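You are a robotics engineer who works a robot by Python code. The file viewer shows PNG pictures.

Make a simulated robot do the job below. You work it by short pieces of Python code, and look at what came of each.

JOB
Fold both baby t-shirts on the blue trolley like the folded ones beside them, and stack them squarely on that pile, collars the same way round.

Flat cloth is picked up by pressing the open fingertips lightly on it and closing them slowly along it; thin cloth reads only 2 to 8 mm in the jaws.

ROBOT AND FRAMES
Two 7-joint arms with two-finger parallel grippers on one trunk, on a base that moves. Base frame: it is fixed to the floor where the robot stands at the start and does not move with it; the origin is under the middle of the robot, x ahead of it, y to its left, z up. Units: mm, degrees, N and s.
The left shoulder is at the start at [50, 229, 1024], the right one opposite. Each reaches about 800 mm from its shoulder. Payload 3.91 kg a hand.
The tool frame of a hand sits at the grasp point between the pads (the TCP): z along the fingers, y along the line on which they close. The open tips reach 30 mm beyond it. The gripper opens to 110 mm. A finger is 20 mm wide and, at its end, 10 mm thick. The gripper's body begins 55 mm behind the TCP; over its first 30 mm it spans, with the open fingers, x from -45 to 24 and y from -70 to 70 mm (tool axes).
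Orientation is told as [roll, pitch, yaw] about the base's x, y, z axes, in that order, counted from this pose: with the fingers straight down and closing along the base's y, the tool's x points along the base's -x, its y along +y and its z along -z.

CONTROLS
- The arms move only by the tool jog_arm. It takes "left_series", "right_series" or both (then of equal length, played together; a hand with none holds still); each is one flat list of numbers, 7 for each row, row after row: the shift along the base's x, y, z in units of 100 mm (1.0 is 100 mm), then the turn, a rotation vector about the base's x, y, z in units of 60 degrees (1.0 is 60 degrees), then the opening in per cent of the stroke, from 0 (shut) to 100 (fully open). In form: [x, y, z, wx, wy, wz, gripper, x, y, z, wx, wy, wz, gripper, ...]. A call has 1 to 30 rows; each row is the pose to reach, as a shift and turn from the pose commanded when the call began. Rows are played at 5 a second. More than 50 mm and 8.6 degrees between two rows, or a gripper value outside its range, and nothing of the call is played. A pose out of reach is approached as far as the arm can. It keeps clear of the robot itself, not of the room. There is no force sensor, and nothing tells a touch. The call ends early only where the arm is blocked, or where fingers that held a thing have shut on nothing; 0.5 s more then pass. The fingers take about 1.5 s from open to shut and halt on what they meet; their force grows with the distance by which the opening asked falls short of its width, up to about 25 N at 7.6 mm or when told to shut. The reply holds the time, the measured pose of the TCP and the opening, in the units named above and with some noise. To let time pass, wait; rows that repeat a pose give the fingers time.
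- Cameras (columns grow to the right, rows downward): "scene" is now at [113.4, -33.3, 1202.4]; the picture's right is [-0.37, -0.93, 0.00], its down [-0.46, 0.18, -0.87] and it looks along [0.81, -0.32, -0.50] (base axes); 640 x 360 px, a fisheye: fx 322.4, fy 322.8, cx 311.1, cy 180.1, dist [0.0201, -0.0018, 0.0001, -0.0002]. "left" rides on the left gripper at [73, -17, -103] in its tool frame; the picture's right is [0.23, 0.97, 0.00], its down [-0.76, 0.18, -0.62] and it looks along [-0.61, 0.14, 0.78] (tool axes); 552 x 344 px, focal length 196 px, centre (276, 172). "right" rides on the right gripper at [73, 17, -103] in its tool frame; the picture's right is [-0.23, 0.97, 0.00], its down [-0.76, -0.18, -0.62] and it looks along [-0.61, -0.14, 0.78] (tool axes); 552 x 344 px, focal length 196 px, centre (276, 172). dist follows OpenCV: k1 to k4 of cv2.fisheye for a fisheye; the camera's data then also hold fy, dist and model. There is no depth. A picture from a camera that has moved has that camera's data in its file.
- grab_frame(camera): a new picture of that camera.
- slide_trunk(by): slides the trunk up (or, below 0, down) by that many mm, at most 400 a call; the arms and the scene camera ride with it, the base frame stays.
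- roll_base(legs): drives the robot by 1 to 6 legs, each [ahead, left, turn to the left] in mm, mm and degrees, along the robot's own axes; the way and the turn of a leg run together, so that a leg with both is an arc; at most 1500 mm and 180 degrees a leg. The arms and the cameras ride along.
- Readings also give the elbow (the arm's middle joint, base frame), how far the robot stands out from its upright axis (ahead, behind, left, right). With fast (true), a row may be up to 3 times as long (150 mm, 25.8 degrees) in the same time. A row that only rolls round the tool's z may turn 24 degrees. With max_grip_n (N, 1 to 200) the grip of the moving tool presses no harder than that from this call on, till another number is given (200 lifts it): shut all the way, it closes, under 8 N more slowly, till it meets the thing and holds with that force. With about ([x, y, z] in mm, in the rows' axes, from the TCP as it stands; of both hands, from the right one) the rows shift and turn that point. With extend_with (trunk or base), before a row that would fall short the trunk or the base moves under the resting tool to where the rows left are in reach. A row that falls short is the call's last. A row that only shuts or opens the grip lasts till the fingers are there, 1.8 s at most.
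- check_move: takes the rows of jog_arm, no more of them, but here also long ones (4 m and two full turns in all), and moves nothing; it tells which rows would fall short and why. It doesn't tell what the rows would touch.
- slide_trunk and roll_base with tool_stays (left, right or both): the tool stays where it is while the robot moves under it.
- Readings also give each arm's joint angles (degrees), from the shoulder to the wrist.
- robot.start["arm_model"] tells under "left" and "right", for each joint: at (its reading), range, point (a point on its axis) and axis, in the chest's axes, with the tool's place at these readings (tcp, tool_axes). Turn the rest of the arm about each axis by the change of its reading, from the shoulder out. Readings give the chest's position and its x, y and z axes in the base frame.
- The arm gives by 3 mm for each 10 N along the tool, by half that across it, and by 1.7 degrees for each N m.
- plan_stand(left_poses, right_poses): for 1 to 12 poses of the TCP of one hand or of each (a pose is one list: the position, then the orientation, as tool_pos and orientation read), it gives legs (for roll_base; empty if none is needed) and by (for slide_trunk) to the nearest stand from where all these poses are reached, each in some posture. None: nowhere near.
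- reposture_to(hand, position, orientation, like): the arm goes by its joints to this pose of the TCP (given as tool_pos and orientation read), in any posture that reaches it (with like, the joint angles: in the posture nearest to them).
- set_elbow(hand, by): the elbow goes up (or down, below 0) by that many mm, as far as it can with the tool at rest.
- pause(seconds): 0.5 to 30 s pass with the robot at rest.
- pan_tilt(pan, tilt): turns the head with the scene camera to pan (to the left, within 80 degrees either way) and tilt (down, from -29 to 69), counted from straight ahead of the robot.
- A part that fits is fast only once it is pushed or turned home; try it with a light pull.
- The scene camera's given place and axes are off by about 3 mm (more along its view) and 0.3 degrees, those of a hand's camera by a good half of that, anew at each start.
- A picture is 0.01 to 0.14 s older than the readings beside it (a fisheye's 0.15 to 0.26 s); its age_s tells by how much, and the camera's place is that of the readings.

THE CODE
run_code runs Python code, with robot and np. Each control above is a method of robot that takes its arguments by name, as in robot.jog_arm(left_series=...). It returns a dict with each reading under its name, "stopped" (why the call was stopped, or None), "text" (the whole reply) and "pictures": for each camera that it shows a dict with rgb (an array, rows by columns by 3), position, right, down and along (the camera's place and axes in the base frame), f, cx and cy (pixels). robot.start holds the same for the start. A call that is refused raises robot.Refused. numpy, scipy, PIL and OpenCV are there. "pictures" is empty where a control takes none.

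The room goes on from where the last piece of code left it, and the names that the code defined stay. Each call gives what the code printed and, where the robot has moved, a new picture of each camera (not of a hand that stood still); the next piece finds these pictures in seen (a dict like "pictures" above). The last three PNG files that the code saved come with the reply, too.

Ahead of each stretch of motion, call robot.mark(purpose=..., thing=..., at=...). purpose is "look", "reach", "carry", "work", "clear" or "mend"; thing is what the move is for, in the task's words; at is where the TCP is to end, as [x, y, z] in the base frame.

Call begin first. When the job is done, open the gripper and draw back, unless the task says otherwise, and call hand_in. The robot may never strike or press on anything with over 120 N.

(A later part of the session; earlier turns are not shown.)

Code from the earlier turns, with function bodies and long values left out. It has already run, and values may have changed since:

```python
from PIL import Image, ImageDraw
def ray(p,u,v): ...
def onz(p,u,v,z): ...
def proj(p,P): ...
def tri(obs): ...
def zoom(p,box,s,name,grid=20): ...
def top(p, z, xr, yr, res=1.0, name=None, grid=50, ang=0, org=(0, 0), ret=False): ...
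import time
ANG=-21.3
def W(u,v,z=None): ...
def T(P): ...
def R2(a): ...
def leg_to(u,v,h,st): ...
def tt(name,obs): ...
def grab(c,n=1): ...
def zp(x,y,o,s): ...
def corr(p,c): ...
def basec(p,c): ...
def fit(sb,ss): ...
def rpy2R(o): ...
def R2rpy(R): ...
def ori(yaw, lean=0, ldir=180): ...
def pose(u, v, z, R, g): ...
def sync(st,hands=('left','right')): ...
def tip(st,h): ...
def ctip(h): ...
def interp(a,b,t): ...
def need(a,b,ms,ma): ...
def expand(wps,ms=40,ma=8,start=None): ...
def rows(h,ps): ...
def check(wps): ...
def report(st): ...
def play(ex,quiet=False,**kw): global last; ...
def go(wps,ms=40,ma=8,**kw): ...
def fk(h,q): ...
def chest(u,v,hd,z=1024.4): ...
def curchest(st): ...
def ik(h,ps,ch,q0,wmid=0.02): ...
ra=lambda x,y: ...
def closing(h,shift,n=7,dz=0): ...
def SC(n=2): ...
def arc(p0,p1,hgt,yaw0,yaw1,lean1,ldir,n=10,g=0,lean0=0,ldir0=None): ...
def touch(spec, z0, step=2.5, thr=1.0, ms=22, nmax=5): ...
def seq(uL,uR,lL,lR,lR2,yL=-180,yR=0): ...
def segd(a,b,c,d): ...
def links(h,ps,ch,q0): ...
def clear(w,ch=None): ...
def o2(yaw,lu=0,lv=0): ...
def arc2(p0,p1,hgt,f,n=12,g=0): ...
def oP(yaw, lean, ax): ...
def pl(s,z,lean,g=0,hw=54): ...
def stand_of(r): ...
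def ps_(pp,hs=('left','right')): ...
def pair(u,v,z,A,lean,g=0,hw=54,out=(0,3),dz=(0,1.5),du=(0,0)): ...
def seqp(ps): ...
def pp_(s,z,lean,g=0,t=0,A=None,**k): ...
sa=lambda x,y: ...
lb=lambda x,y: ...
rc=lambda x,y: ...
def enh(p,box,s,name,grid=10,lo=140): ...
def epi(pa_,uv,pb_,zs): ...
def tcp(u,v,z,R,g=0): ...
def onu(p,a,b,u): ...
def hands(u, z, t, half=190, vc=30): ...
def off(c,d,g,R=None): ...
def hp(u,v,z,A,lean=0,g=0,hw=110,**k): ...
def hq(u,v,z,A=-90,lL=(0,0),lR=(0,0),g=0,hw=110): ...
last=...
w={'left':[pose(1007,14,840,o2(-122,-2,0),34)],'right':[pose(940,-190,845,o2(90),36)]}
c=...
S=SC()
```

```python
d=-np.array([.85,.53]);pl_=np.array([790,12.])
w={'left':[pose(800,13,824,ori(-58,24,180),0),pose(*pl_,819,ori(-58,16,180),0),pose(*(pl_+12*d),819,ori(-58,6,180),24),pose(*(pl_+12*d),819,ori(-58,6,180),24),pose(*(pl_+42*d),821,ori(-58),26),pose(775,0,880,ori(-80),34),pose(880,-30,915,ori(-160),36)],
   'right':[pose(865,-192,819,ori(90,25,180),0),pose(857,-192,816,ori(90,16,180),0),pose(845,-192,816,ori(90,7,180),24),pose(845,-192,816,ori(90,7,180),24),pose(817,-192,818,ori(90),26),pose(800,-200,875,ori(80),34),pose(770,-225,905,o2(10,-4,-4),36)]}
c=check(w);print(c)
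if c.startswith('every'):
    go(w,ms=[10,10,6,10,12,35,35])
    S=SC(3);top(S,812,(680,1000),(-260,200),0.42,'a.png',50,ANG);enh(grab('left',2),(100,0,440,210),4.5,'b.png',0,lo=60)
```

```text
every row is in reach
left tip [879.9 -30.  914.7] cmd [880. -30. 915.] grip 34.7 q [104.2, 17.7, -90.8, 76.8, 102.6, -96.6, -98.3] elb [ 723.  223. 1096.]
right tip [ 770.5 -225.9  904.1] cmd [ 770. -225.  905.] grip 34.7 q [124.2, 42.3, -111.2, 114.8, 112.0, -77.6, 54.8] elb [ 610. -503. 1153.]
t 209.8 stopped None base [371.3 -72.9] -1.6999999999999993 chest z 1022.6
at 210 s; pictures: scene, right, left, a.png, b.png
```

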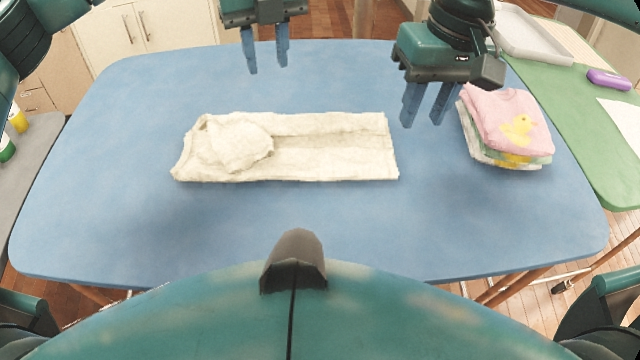

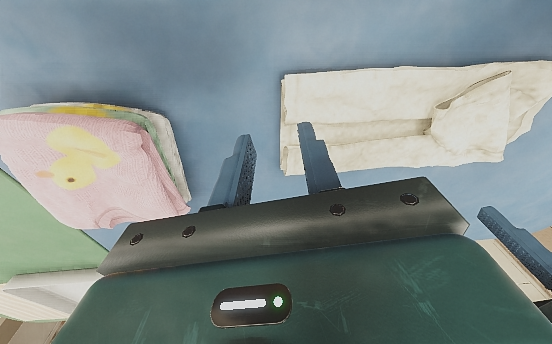

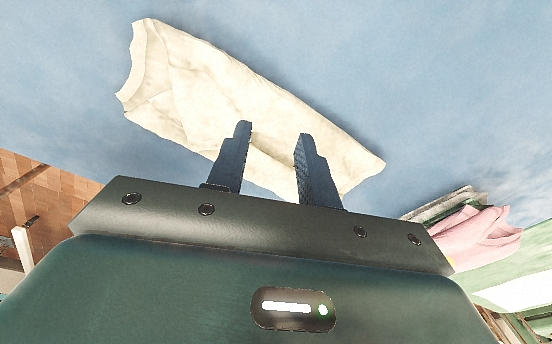

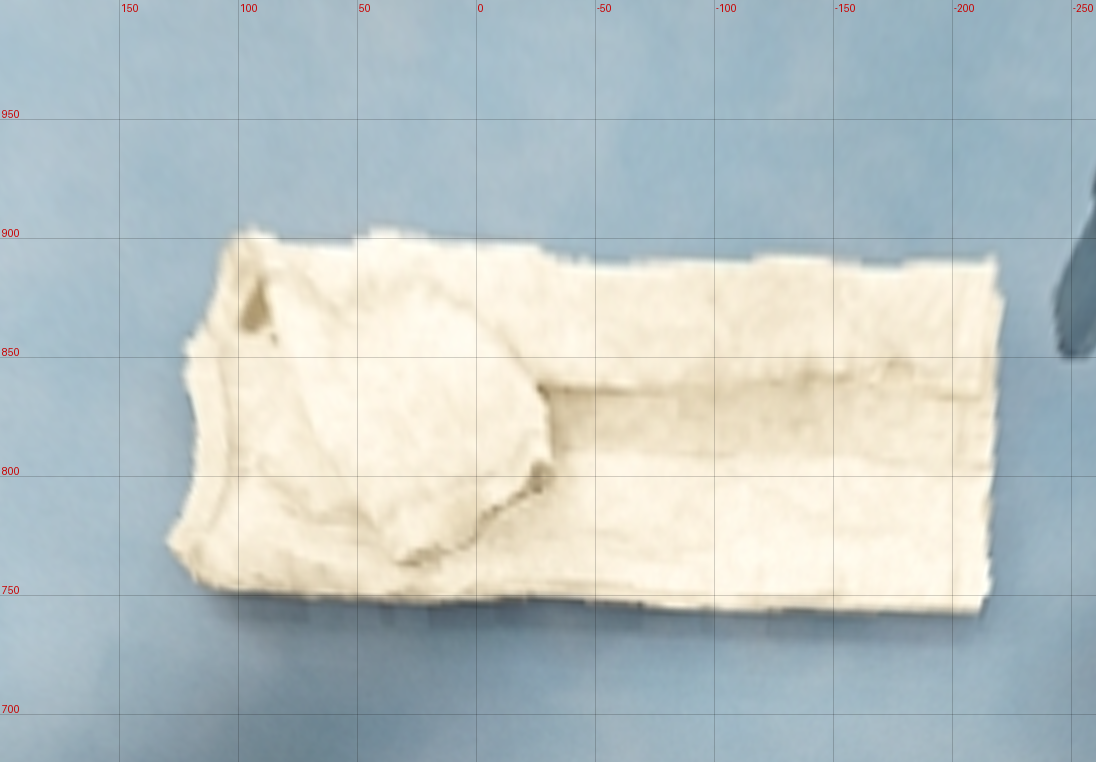

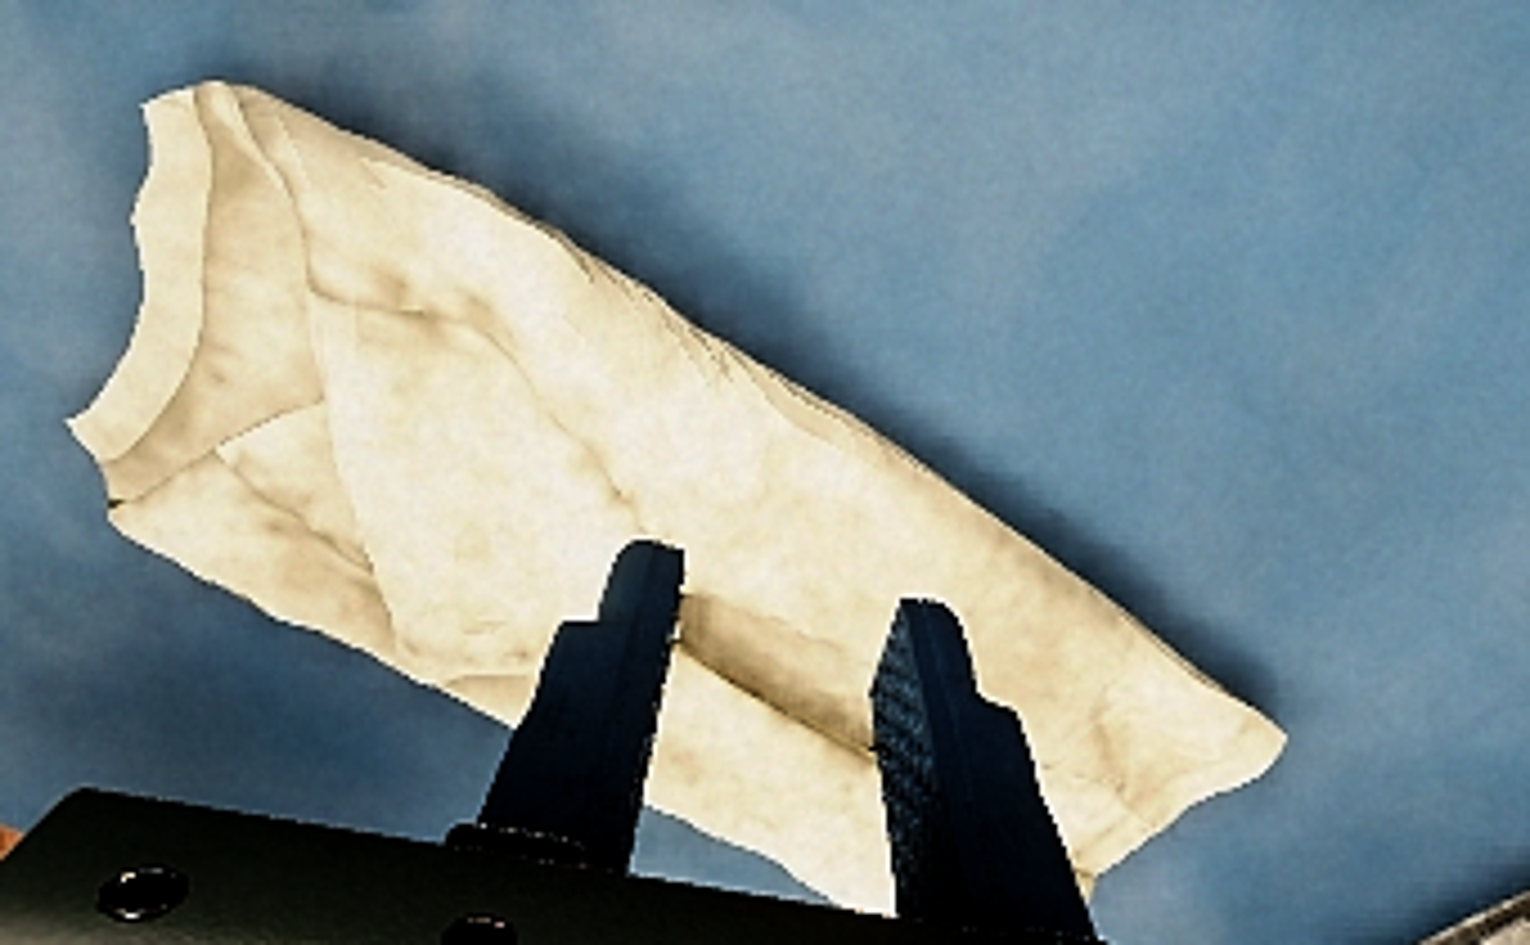

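```python
w={'left':[pose(873,-207,845,o2(-179,0,-2),36)],'right':[pose(764,-199,845,o2(1,-3,-4),36)]}
c=check({'left':w['left']+[pose(873,-209,803,o2(-179,0,-4),36)],'right':w['right']+[pose(764,-199,805,o2(1,-3,-4),36)]});print(c)
if c.startswith('every'):
    robot.mark(purpose="reach",thing="hem corners of the white t-shirt",at=[float(x) for x in W(873,-207,834)])
    go(w,ms=35)
    PL=grab('left',2);PR=grab('right',2)
    ims=[np.array(top(p,811,(720,920),(-270,-110),0.3,None,20,ANG)) for p in (PL,PR)]
    Image.fromarray(np.hstack(ims)).save('a.png')
```

```text
every row is in reach
left tip [ 872.6 -207.   845.2] cmd [ 873. -207.  845.] grip 34.7 q [96.5, -16.6, -92.9, 43.4, 96.7, -93.2, -117.1] elb [ 713.   40. 1055.]
right tip [ 764.4 -199.4  844.3] cmd [ 764. -199.  845.] grip 34.7 q [118.9, 37.0, -115.5, 116.8, 106.2, -69.4, 69.4] elb [ 637. -480. 1141.]
t 211.5 stopped None base [371.3 -72.9] -1.6999999999999993 chest z 1023.1
at 211 s; pictures: scene, right, left, a.png
```

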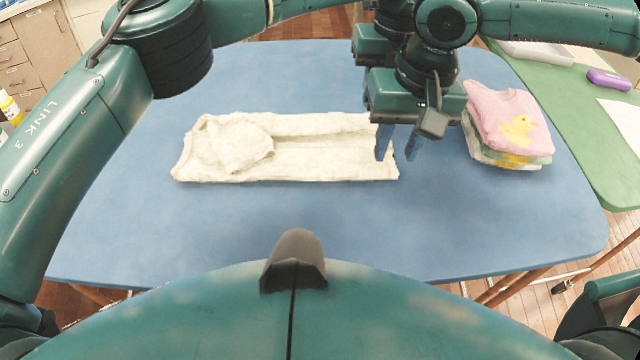

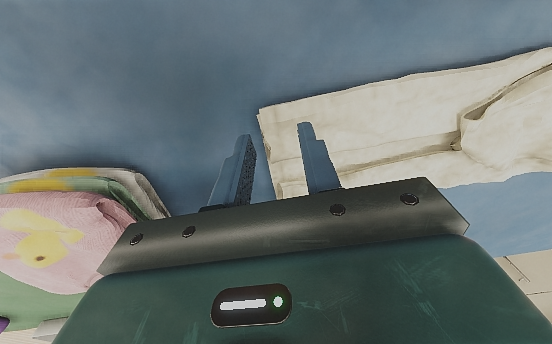

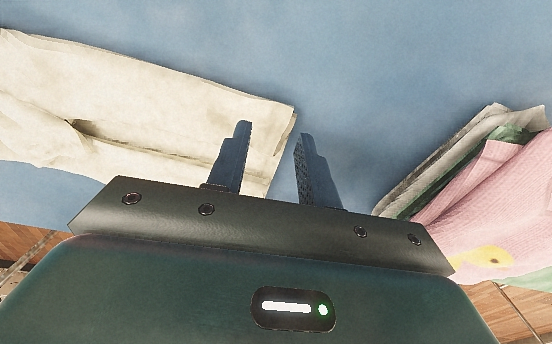

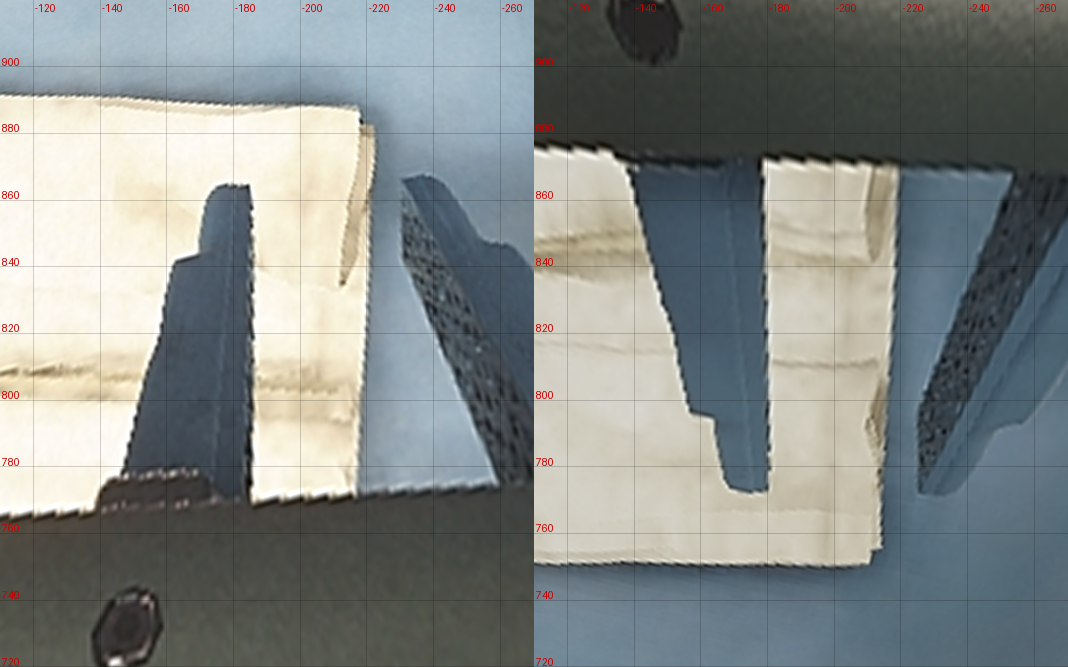

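```python
touch({'left':(873,-211,o2(-183,0,-4),37),'right':(765,-201,o2(-3,-3,-4),37)},{'left':802,'right':804.5},ms=16,step=2)
robot.mark(purpose="work",thing="fold the white t-shirt in half",at=[float(x) for x in W(876,82,853)])
play({'left':closing('left',[0,13]),'right':closing('right',[0,13])})
if min(last['left_grip_width'],last['right_grip_width'])>3.5:
    for lvR in(10,5,0):
        wl=arc2([873,-198,805],[876,81,825],110,lambda t:o2(-183+3*t,2*t,-4+(lvR+9)*t),14)
        wr=arc2([765,-188,807],[769,86,826],110,lambda t:o2(-3+3*t,-3-4*t,-4+(lvR+4)*t),14)
        c=check({'left':wl,'right':wr});print(lvR,c)
        if c.startswith('every'):
            play({'left':wl,'right':wr});break
S=SC();top(S,815,(680,1000),(-260,200),0.45,'a.png',50,ANG)
enh(grab('left',2),(180,70,430,210),4.5,'b.png',0,lo=60);enh(grab('right',2),(120,70,370,210),4.5,'c.png',0,lo=60)
```

```text
{'left': (802, 1.8), 'right': (804.5, 1.4)}
left tip [ 872.9 -211.2  803.8] cmd [ 873. -211.  802.] grip 37.8 q [92.1, -19.4, -95.1, 39.8, 93.5, -91.3, -122.2] elb [ 709.   25. 1032.]
right tip [ 765.6 -201.1  805.9] cmd [ 765.  -201.   804.5] grip 37.5 q [114.7, 36.8, -118.3, 117.4, 100.4, -65.0, 75.4] elb [ 646. -480. 1123.]
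t 212.7 stopped None base [371.3 -72.9] -1.6999999999999993 chest z 1023.4
left tip [ 872.  -198.7  805.1] cmd [ 873. -198.  802.] grip 7.3 q [93.3, -15.7, -96.7, 45.5, 95.6, -90.1, -120.5] elb [ 717.   44. 1038.]
right tip [ 765.9 -188.7  806.9] cmd [ 765.  -188.   804.5] grip 6.4 q [115.0, 33.9, -118.4, 116.3, 101.4, -64.6, 76.9] elb [ 654. -468. 1128.]
t 214.6 stopped None base [371.3 -72.9] -1.6999999999999993 chest z 1023.6
10 every row is in reach
left tip [876.1  81.5 824.9] cmd [876.  81. 825.] grip 3.9 q [89.4, 43.9, -86.6, 90.7, 100.9, -83.2, -131.7] elb [ 671.  349. 1022.]
right tip [769.9  85.5 825.4] cmd [769.  86. 826.] grip 3.6 q [103.4, -23.3, -101.6, 64.2, 100.6, -89.4, 83.5] elb [ 688. -170. 1083.]
t 217.9 stopped None base [371.3 -72.9] -1.6999999999999993 chest z 1023.2
at 219 s; pictures: scene, right, left, a.png, b.png, c.png
```

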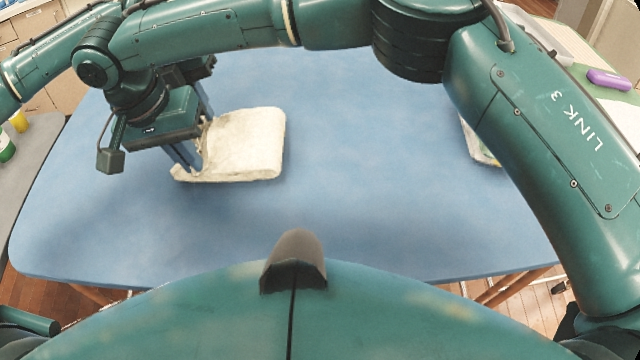

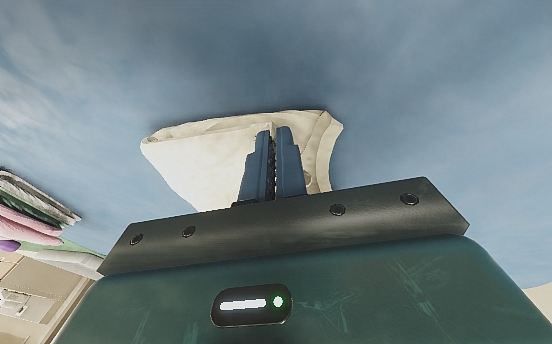

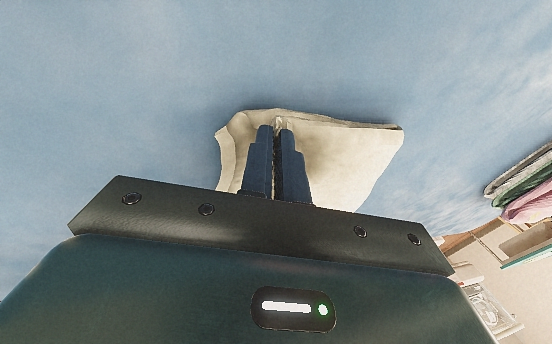

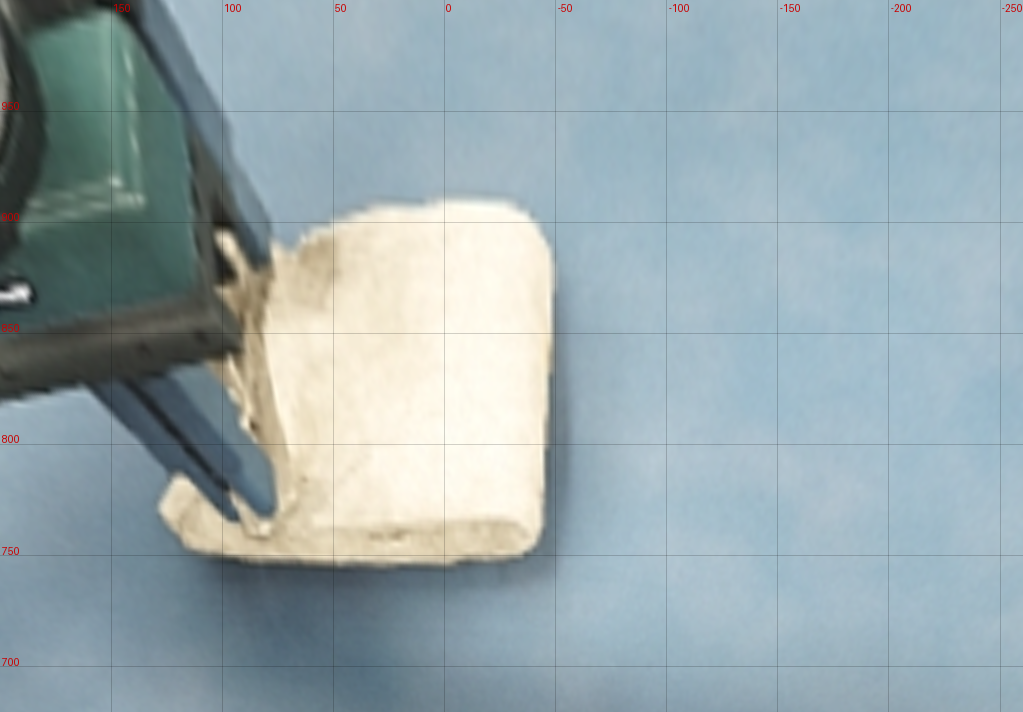

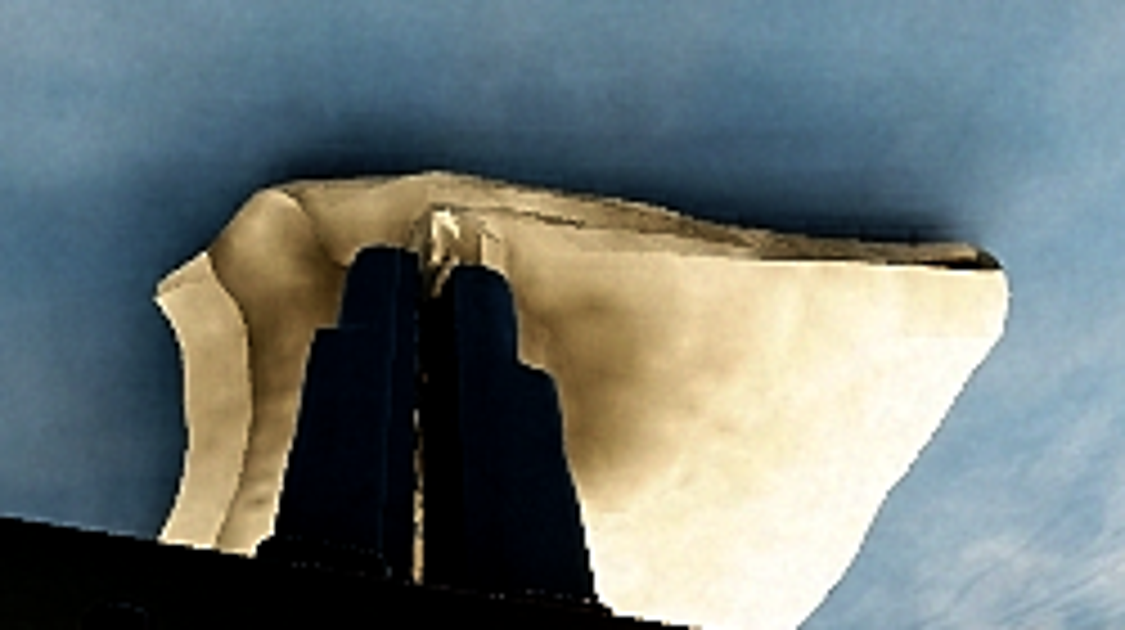

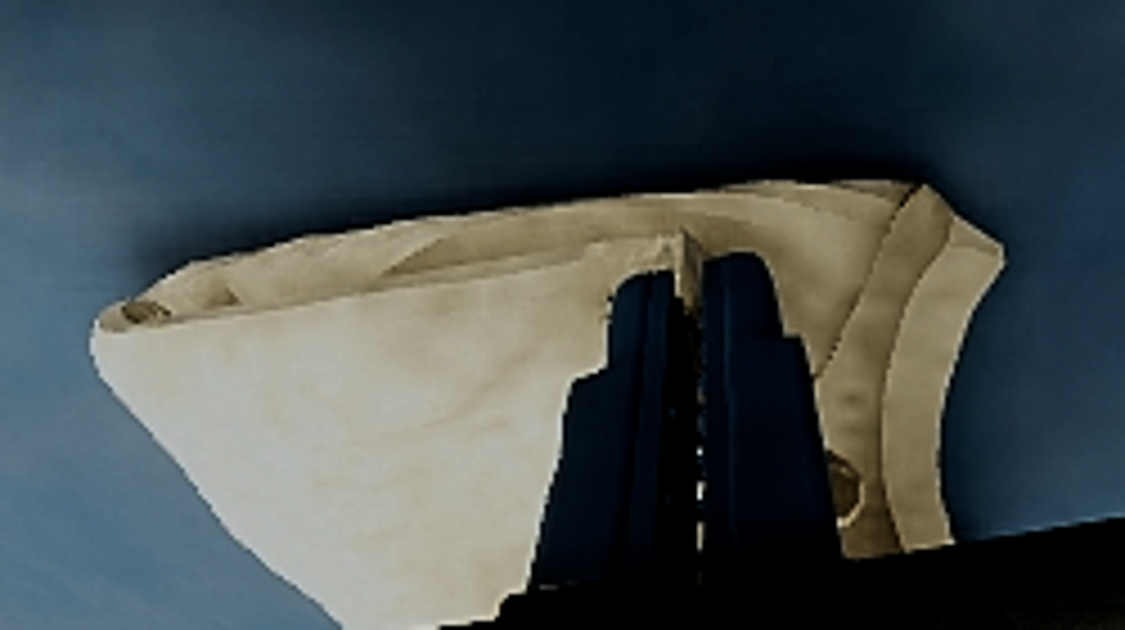

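```python
w={'left':[pose(876,82,820,o2(-180,2,6),0),pose(876,93,821,o2(-180,2,3),24),pose(876,93,821,o2(-180,2,3),24),pose(876,119,823,o2(-180,2,0),26),pose(880,110,875,o2(-180,2,0),40),pose(880,-38,868,o2(-182,1,-4),46)],
   'right':[pose(769,87,821,o2(0,-7,6),0),pose(769,98,822,o2(0,-6,1),24),pose(769,98,822,o2(0,-6,1),24),pose(769,124,824,o2(0,-5,-7),26),pose(765,112,875,o2(0,-5,-7),40),pose(768,-34,868,o2(-2,-3,-6),46)]}
c=check(w);print(c)
if c.startswith('every'):
    robot.mark(purpose="reach",thing="fold edge of the folded white t-shirt",at=[float(x) for x in W(879,-38,836)])
    go(w,ms=[10,6,10,12,30,36])
    PL=grab('left',2);PR=grab('right',2);S=SC()
    ims=[np.array(top(p,815,(715,935),(-100,150),0.42,None,20,ANG)) for p in (S,PL,PR)]
    Image.fromarray(np.hstack(ims)).save('a.png')
```

```text
every row is in reach
left tip [879.7 -38.  867.9] cmd [880. -38. 868.] grip 44.5 q [98.4, 14.6, -90.9, 75.9, 96.7, -97.1, -118.6] elb [ 731.  206. 1068.]
right tip [768.7 -35.2 867.6] cmd [768. -34. 868.] grip 46.5 q [104.8, 12.0, -94.6, 99.4, 101.5, -79.8, 86.8] elb [ 709. -356. 1101.]
t 222.3 stopped None base [371.3 -72.9] -1.6999999999999993 chest z 1023.7
at 222 s; pictures: scene, right, left, a.png
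```

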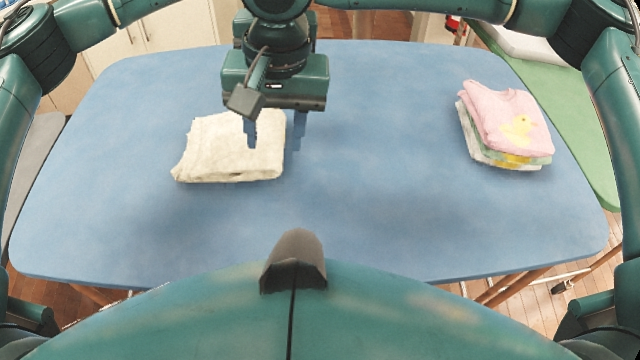

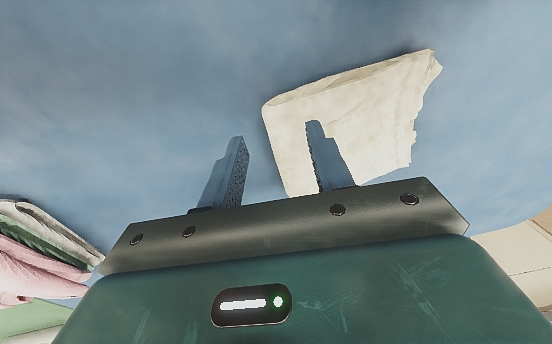

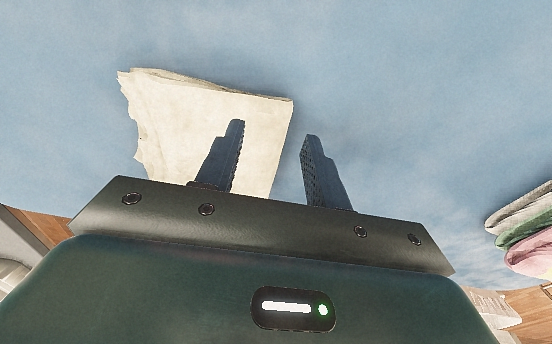

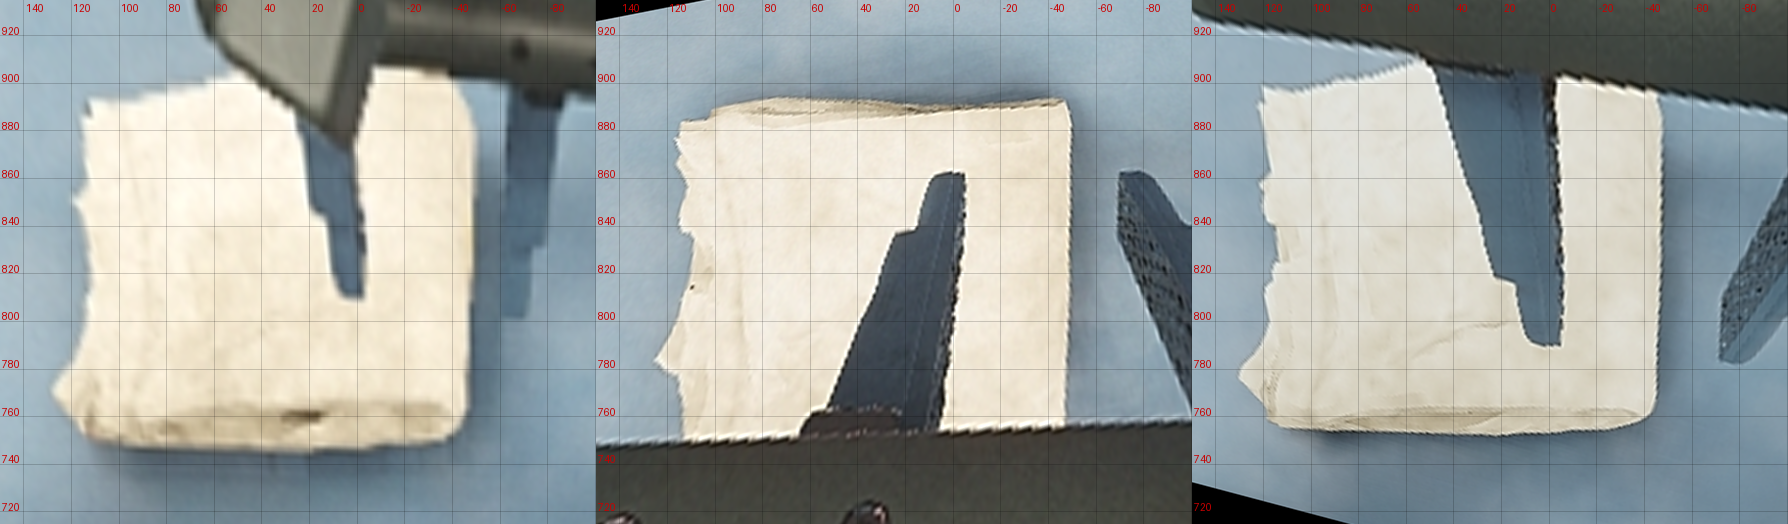

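```python
touch({'left':(877,-40,o2(-182,0,-6),46),'right':(770,-33,o2(-2,-3,-6),46)},{'left':805,'right':807},ms=17,step=2)
robot.mark(purpose="carry",thing="folded white t-shirt to the pile",at=[float(x) for x in W(770,-375,912)])
play({'left':closing('left',[0.6,17],n=9,dz=0),'right':closing('right',[0.6,17],n=9,dz=0)})
enh(grab('left'),(150,50,400,210),4,'a.png',0,lo=60);enh(grab('right'),(170,50,420,210),4,'b.png',0,lo=60)
```

```text
{'left': (805, 2.2), 'right': (807, 1.8)}
left tip [876.8 -40.5 807.2] cmd [877. -40. 805.] grip 44.8 q [94.1, 13.4, -95.5, 77.2, 92.3, -92.2, -116.4] elb [ 735.  199. 1042.]
right tip [770.3 -33.  808.8] cmd [770. -33. 807.] grip 46.5 q [99.1, 11.3, -98.9, 100.1, 94.8, -74.8, 88.2] elb [ 715. -352. 1068.]
t 223.5 stopped None base [371.3 -72.9] -1.6999999999999993 chest z 1022.8
left tip [877.3 -25.  809.5] cmd [877.6 -23.  805. ] grip 8.7 q [94.1, 16.5, -95.3, 79.9, 91.9, -91.8, -117.2] elb [ 732.  216. 1044.]
right tip [771.7 -17.1 810.2] cmd [770.6 -16.  807. ] grip 8.4 q [99.3, 8.0, -99.2, 96.9, 95.6, -74.8, 88.5] elb [ 718. -335. 1071.]
t 225.8 stopped None base [371.3 -72.9] -1.6999999999999993 chest z 1024.2
at 226 s; pictures: scene, right, left, a.png, b.png
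```

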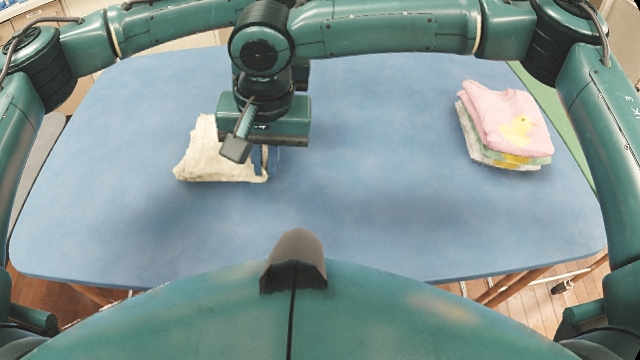

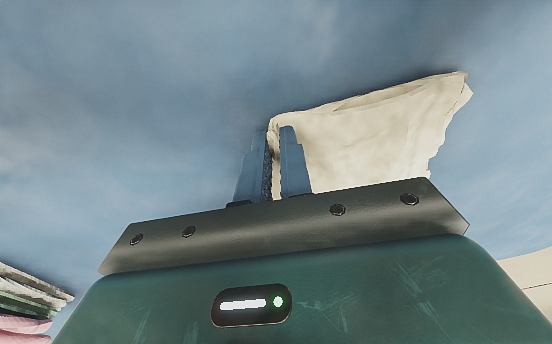

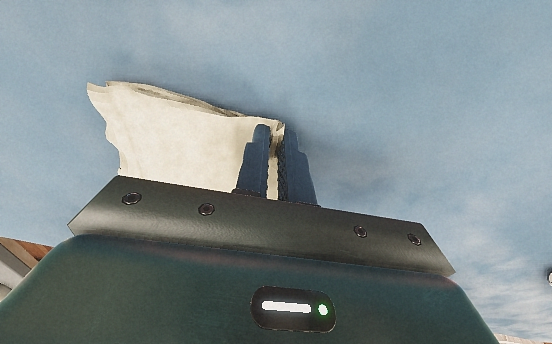

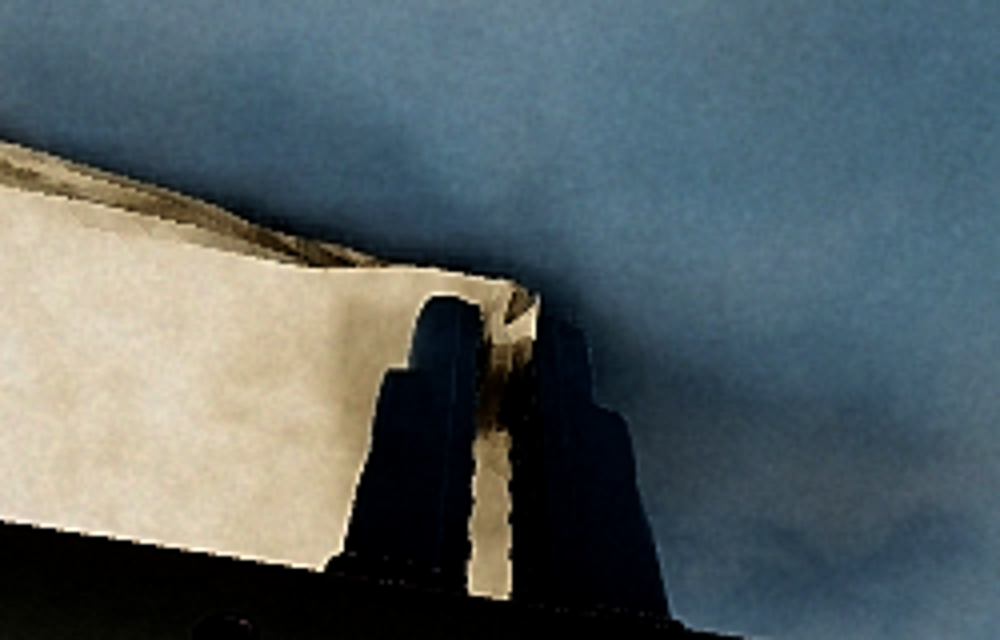

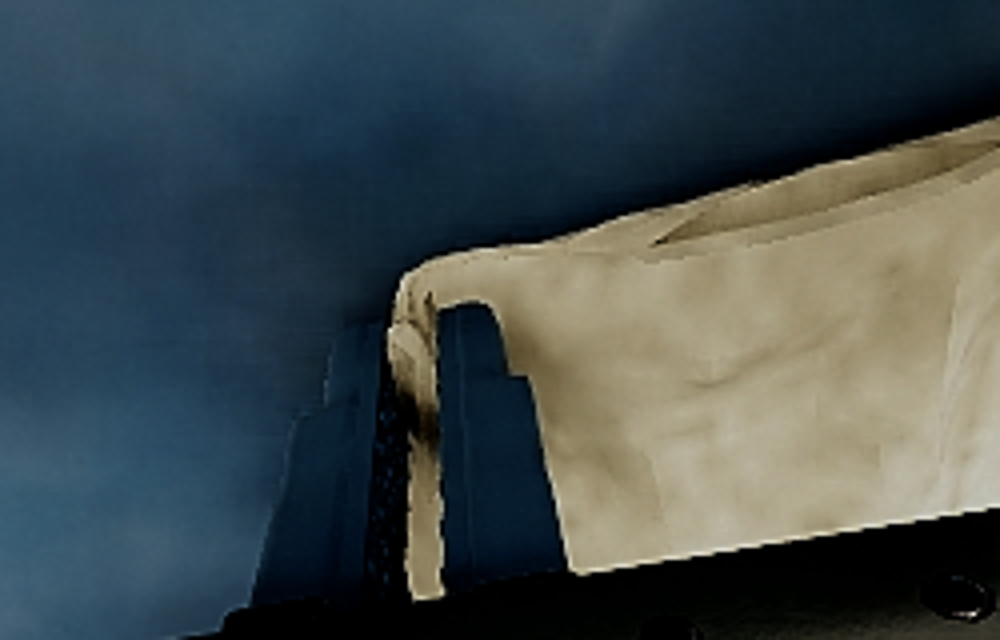

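```python
w=seqp([pair(824,-13,850,-93.7,-8,hw=53.6),pair(824,7,910,-93.7,-8,hw=53.6),pair(824,28,965,-92,-6,hw=53.6),pair(824,-10,1015,-76,0,hw=53.6),pair(835,-115,1050,-22,17,hw=53.6)])
c=check(w);print(c)
if c.startswith('every'):
    go(w,ms=[16,22,24,26,26],ma=6)
    if min(last['left_grip_width'],last['right_grip_width'])>3 and not last['stopped']:
        last=robot.roll_base(legs=[leg_to(402,-200,ANG-16,last)]);sync(last);report(last)
        w=seqp([pp_(190,1045,28,A=-9,hw=53.6)]);c=check(w);print(c)
        if c.startswith('every') and not last['stopped']: go(w,ms=22,ma=6)
    time.sleep(2)
    S=SC();PL=grab('left',2);PR=grab('right',2)
    zoom(S,(260,0,540,200),4.5,'a.png',10);zoom(PL,(10,0,400,200),3.6,'b.png',10);zoom(PR,(170,0,550,200),3.6,'c.png',10)
```

```text
every row is in reach
left tip [ 854.8  -65.6 1049.9] cmd [ 855.1  -65.3 1050. ] grip 6.7 q [122.4, 18.4, -90.1, 84.1, 107.2, -91.3, -42.6] elb [ 684.  227. 1185.]
right tip [ 815.5 -165.5 1050.8] cmd [ 814.9 -164.7 1051.5] grip 7.6 q [122.2, 25.3, -86.0, 95.5, 103.9, -101.9, 1.3] elb [ 652. -423. 1179.]
t 230.8 stopped None base [371.3 -72.9] -1.6999999999999993 chest z 1024.0
left tip [ 870.7 -310.4 1049.8] cmd [ 870.7 -310.4 1049.8] grip 6.7 q [122.4, 18.4, -90.1, 84.0, 107.3, -91.3, -42.6] elb [ 777.   16. 1185.]
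right tip [ 807.6 -397.4 1050.7] cmd [ 807.6 -397.4 1050.7] grip 7.6 q [122.2, 25.2, -86.0, 95.4, 103.9, -101.9, 1.4] elb [ 586. -607. 1179.]
t 233.1 stopped None base [ 401.4 -195.3] -16.3 chest z 1023.8
every row is in reach
left tip [ 947.2 -396.9 1044.8] cmd [ 947.5 -396.5 1045. ] grip 6.7 q [120.5, -3.2, -97.4, 55.9, 94.8, -88.3, -24.9] elb [ 757. -100. 1179.]
right tip [ 930.2 -501.9 1046.4] cmd [ 930.8 -502.4 1046.5] grip 7.6 q [113.4, 31.6, -85.9, 78.6, 90.3, -86.8, -48.8] elb [ 584. -639. 1135.]
t 236.5 stopped None base [ 401.4 -195.7] -16.3 chest z 1024.7
at 238 s; pictures: scene, right, left, a.png, b.png, c.png
```

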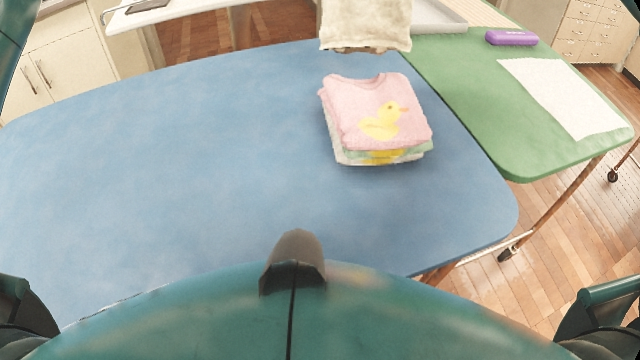

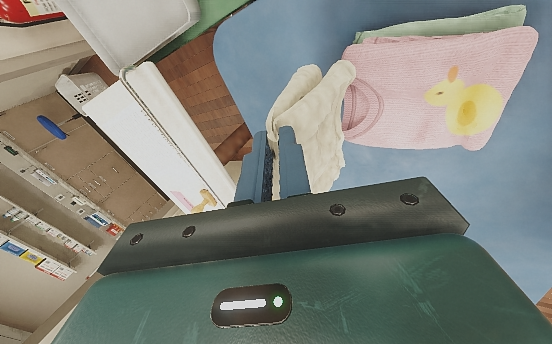

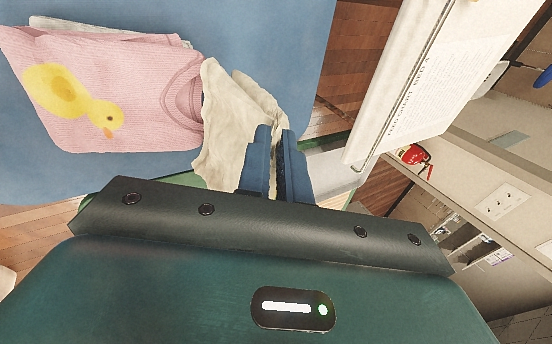

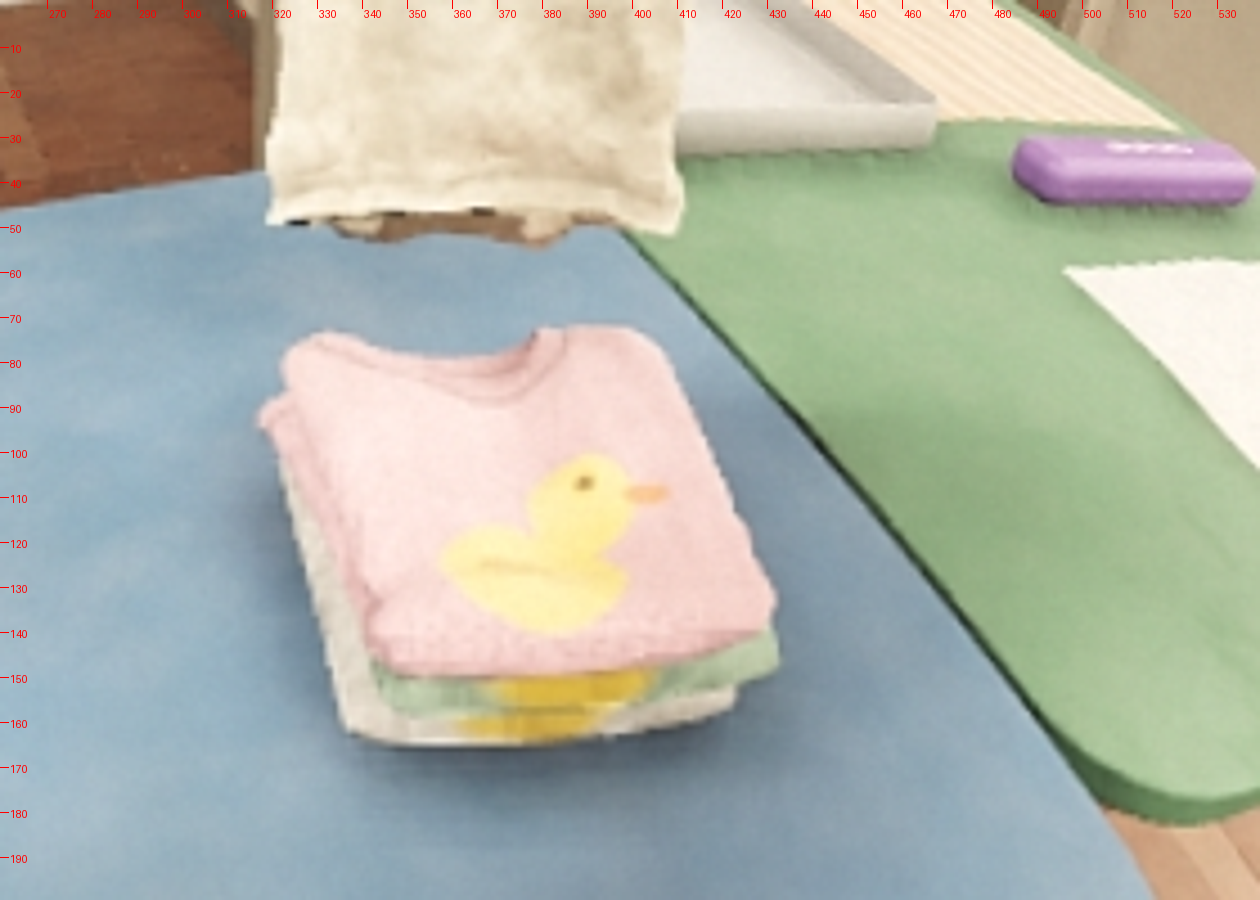

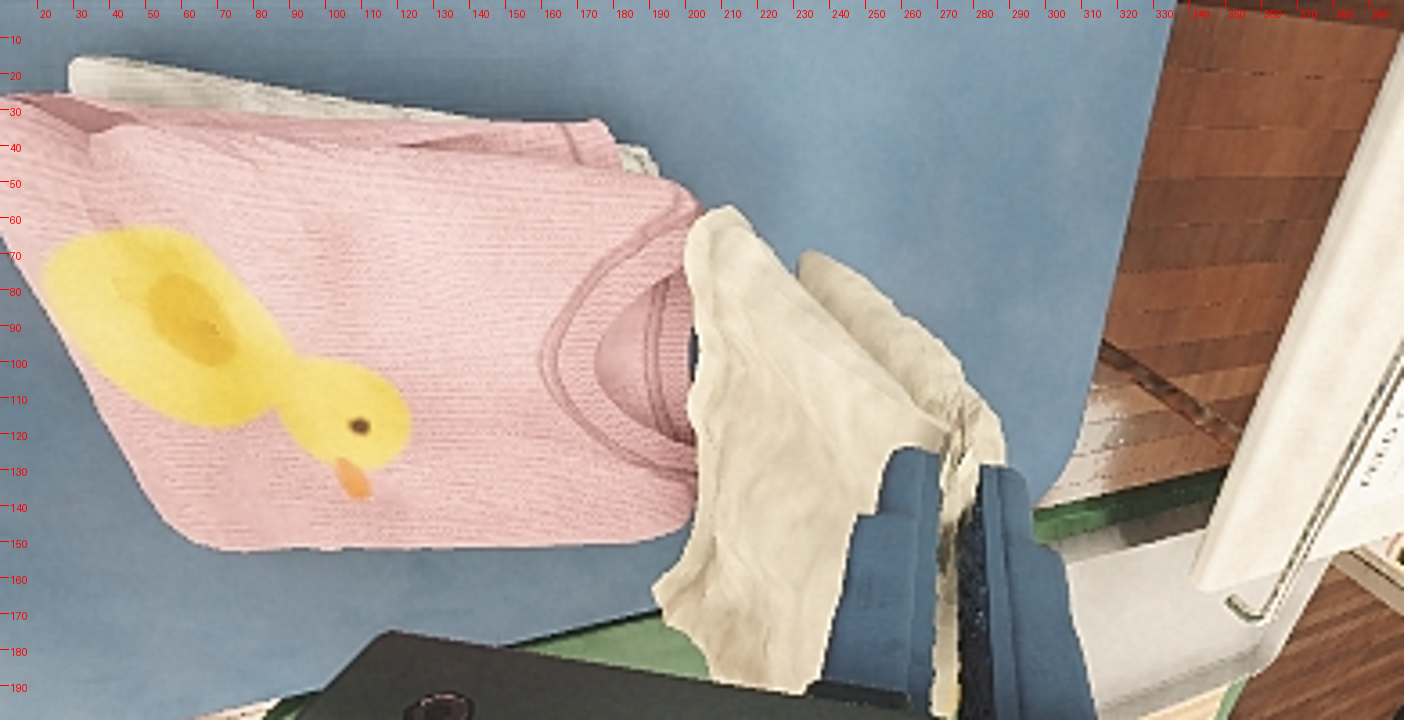

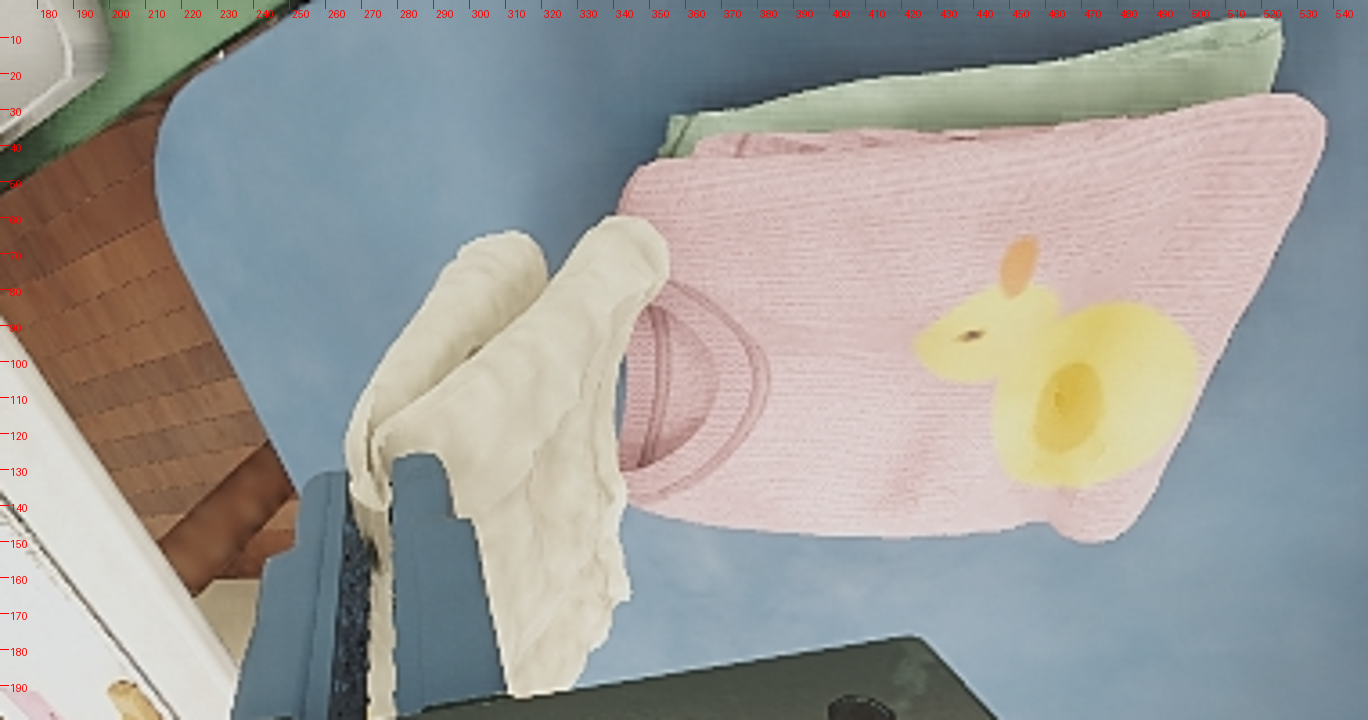

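```python
sa=lambda x,y:zp(x,y,(260,0),4.5);lb=lambda x,y:zp(x,y,(10,0),3.6);rc=lambda x,y:zp(x,y,(170,0),3.6)
tt('eye',[(PL,*lb(360,426)),(PR,*rc(971,336)),(S,*sa(585,483))])
tt('wing',[(PL,*lb(191,319)),(PR,*rc(1068,407)),(S,*sa(517,568))])
tt('beak',[(PL,*lb(353,478)),(PR,*rc(1019,266)),(S,*sa(646,493))])
tt('collar dip',[(PL,*lb(595,360)),(PR,*rc(720,380))])
tt('hemL',[(S,*sa(269,222)),(PL,*lb(710,212)),(PR,*rc(630,597))])
tt('hemR',[(S,*sa(676,233)),(PL,*lb(653,592)),(PR,*rc(640,222))])
ims=[np.array(top(p,857,(700,980),(-560,-300),0.45,None,20,ANG)) for p in (S,PL,PR)]
Image.fromarray(np.hstack(ims)).save('a.png')
```

```text
eye [ 816.2 -441.7  873.7] [4.4 5.9 2.2]
wing [ 789.4 -406.9  866.3] [4.8 5.2 1.2]
beak [ 806.7 -460.4  872.9] [4.4 5.6 1.8]
collar dip [ 892.7 -433.7  864.1] [5.1 5.1]
hemL [ 928.6 -369.3  919. ] [1.7 2.7 2.6]
hemR [ 894.  -510.8  915.6] [ 2.2  9.7 10.1]
at 238 s; pictures: a.png
```

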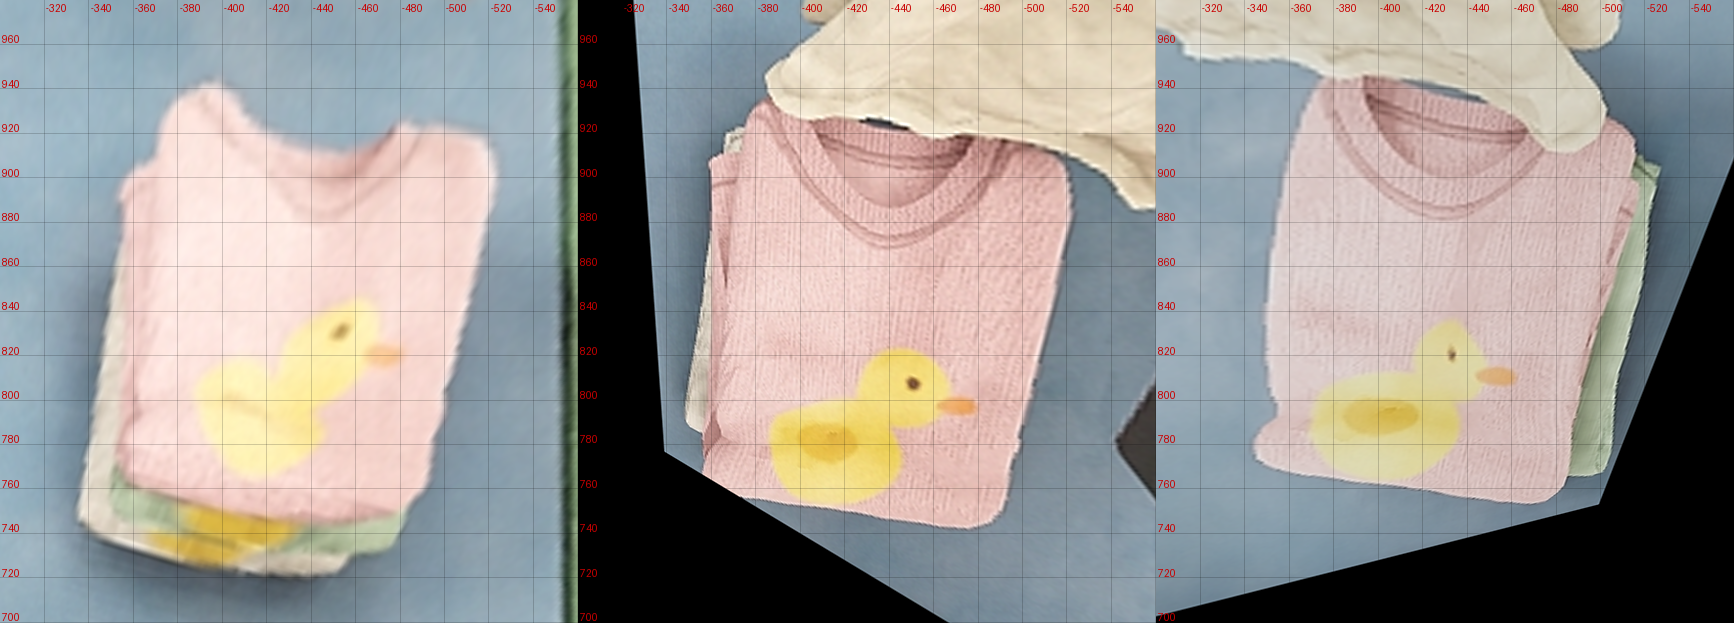

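```python
k=dict(t=0,A=-9,hw=53.6)
w=seqp([pp_(202,1012,31,**k),pp_(200,985,33,**k),pp_(160,978,35,**k),pp_(116,964,36,**k),pp_(77,938,36,**k),pp_(49,908,36,**k),pp_(32,884,36,**k)])
c=check(w);print(c)
if c.startswith('every'):
    go(w,ms=[18,14,15,16,16,15,12],ma=6)
    S=SC();PL=grab('left',2);PR=grab('right',2)
    zoom(PL,(190,70,400,215),6,'a.png',10);zoom(PR,(150,70,360,215),6,'b.png',10)
    ims=[np.array(top(p,875,(700,980),(-560,-300),0.45,None,20,ANG)) for p in (S,PL,PR)]
    Image.fromarray(np.hstack(ims)).save('c.png')
```

```text
every row is in reach
left tip [ 791.  -375.   884.4] cmd [ 791.1 -374.5  884. ] grip 6.7 q [120.4, -2.2, -106.9, 106.4, 81.2, -79.8, 26.1] elb [ 761.  -95. 1174.]
right tip [ 773.9 -479.6  886.1] cmd [ 774.3 -480.4  885.5] grip 7.6 q [102.2, 58.3, -93.5, 135.6, 66.0, -76.2, -15.8] elb [ 482. -722. 1060.]
t 242.1 stopped None base [ 401.4 -195.7] -16.3 chest z 1022.8
at 242 s; pictures: scene, right, left, a.png, b.png, c.png
```

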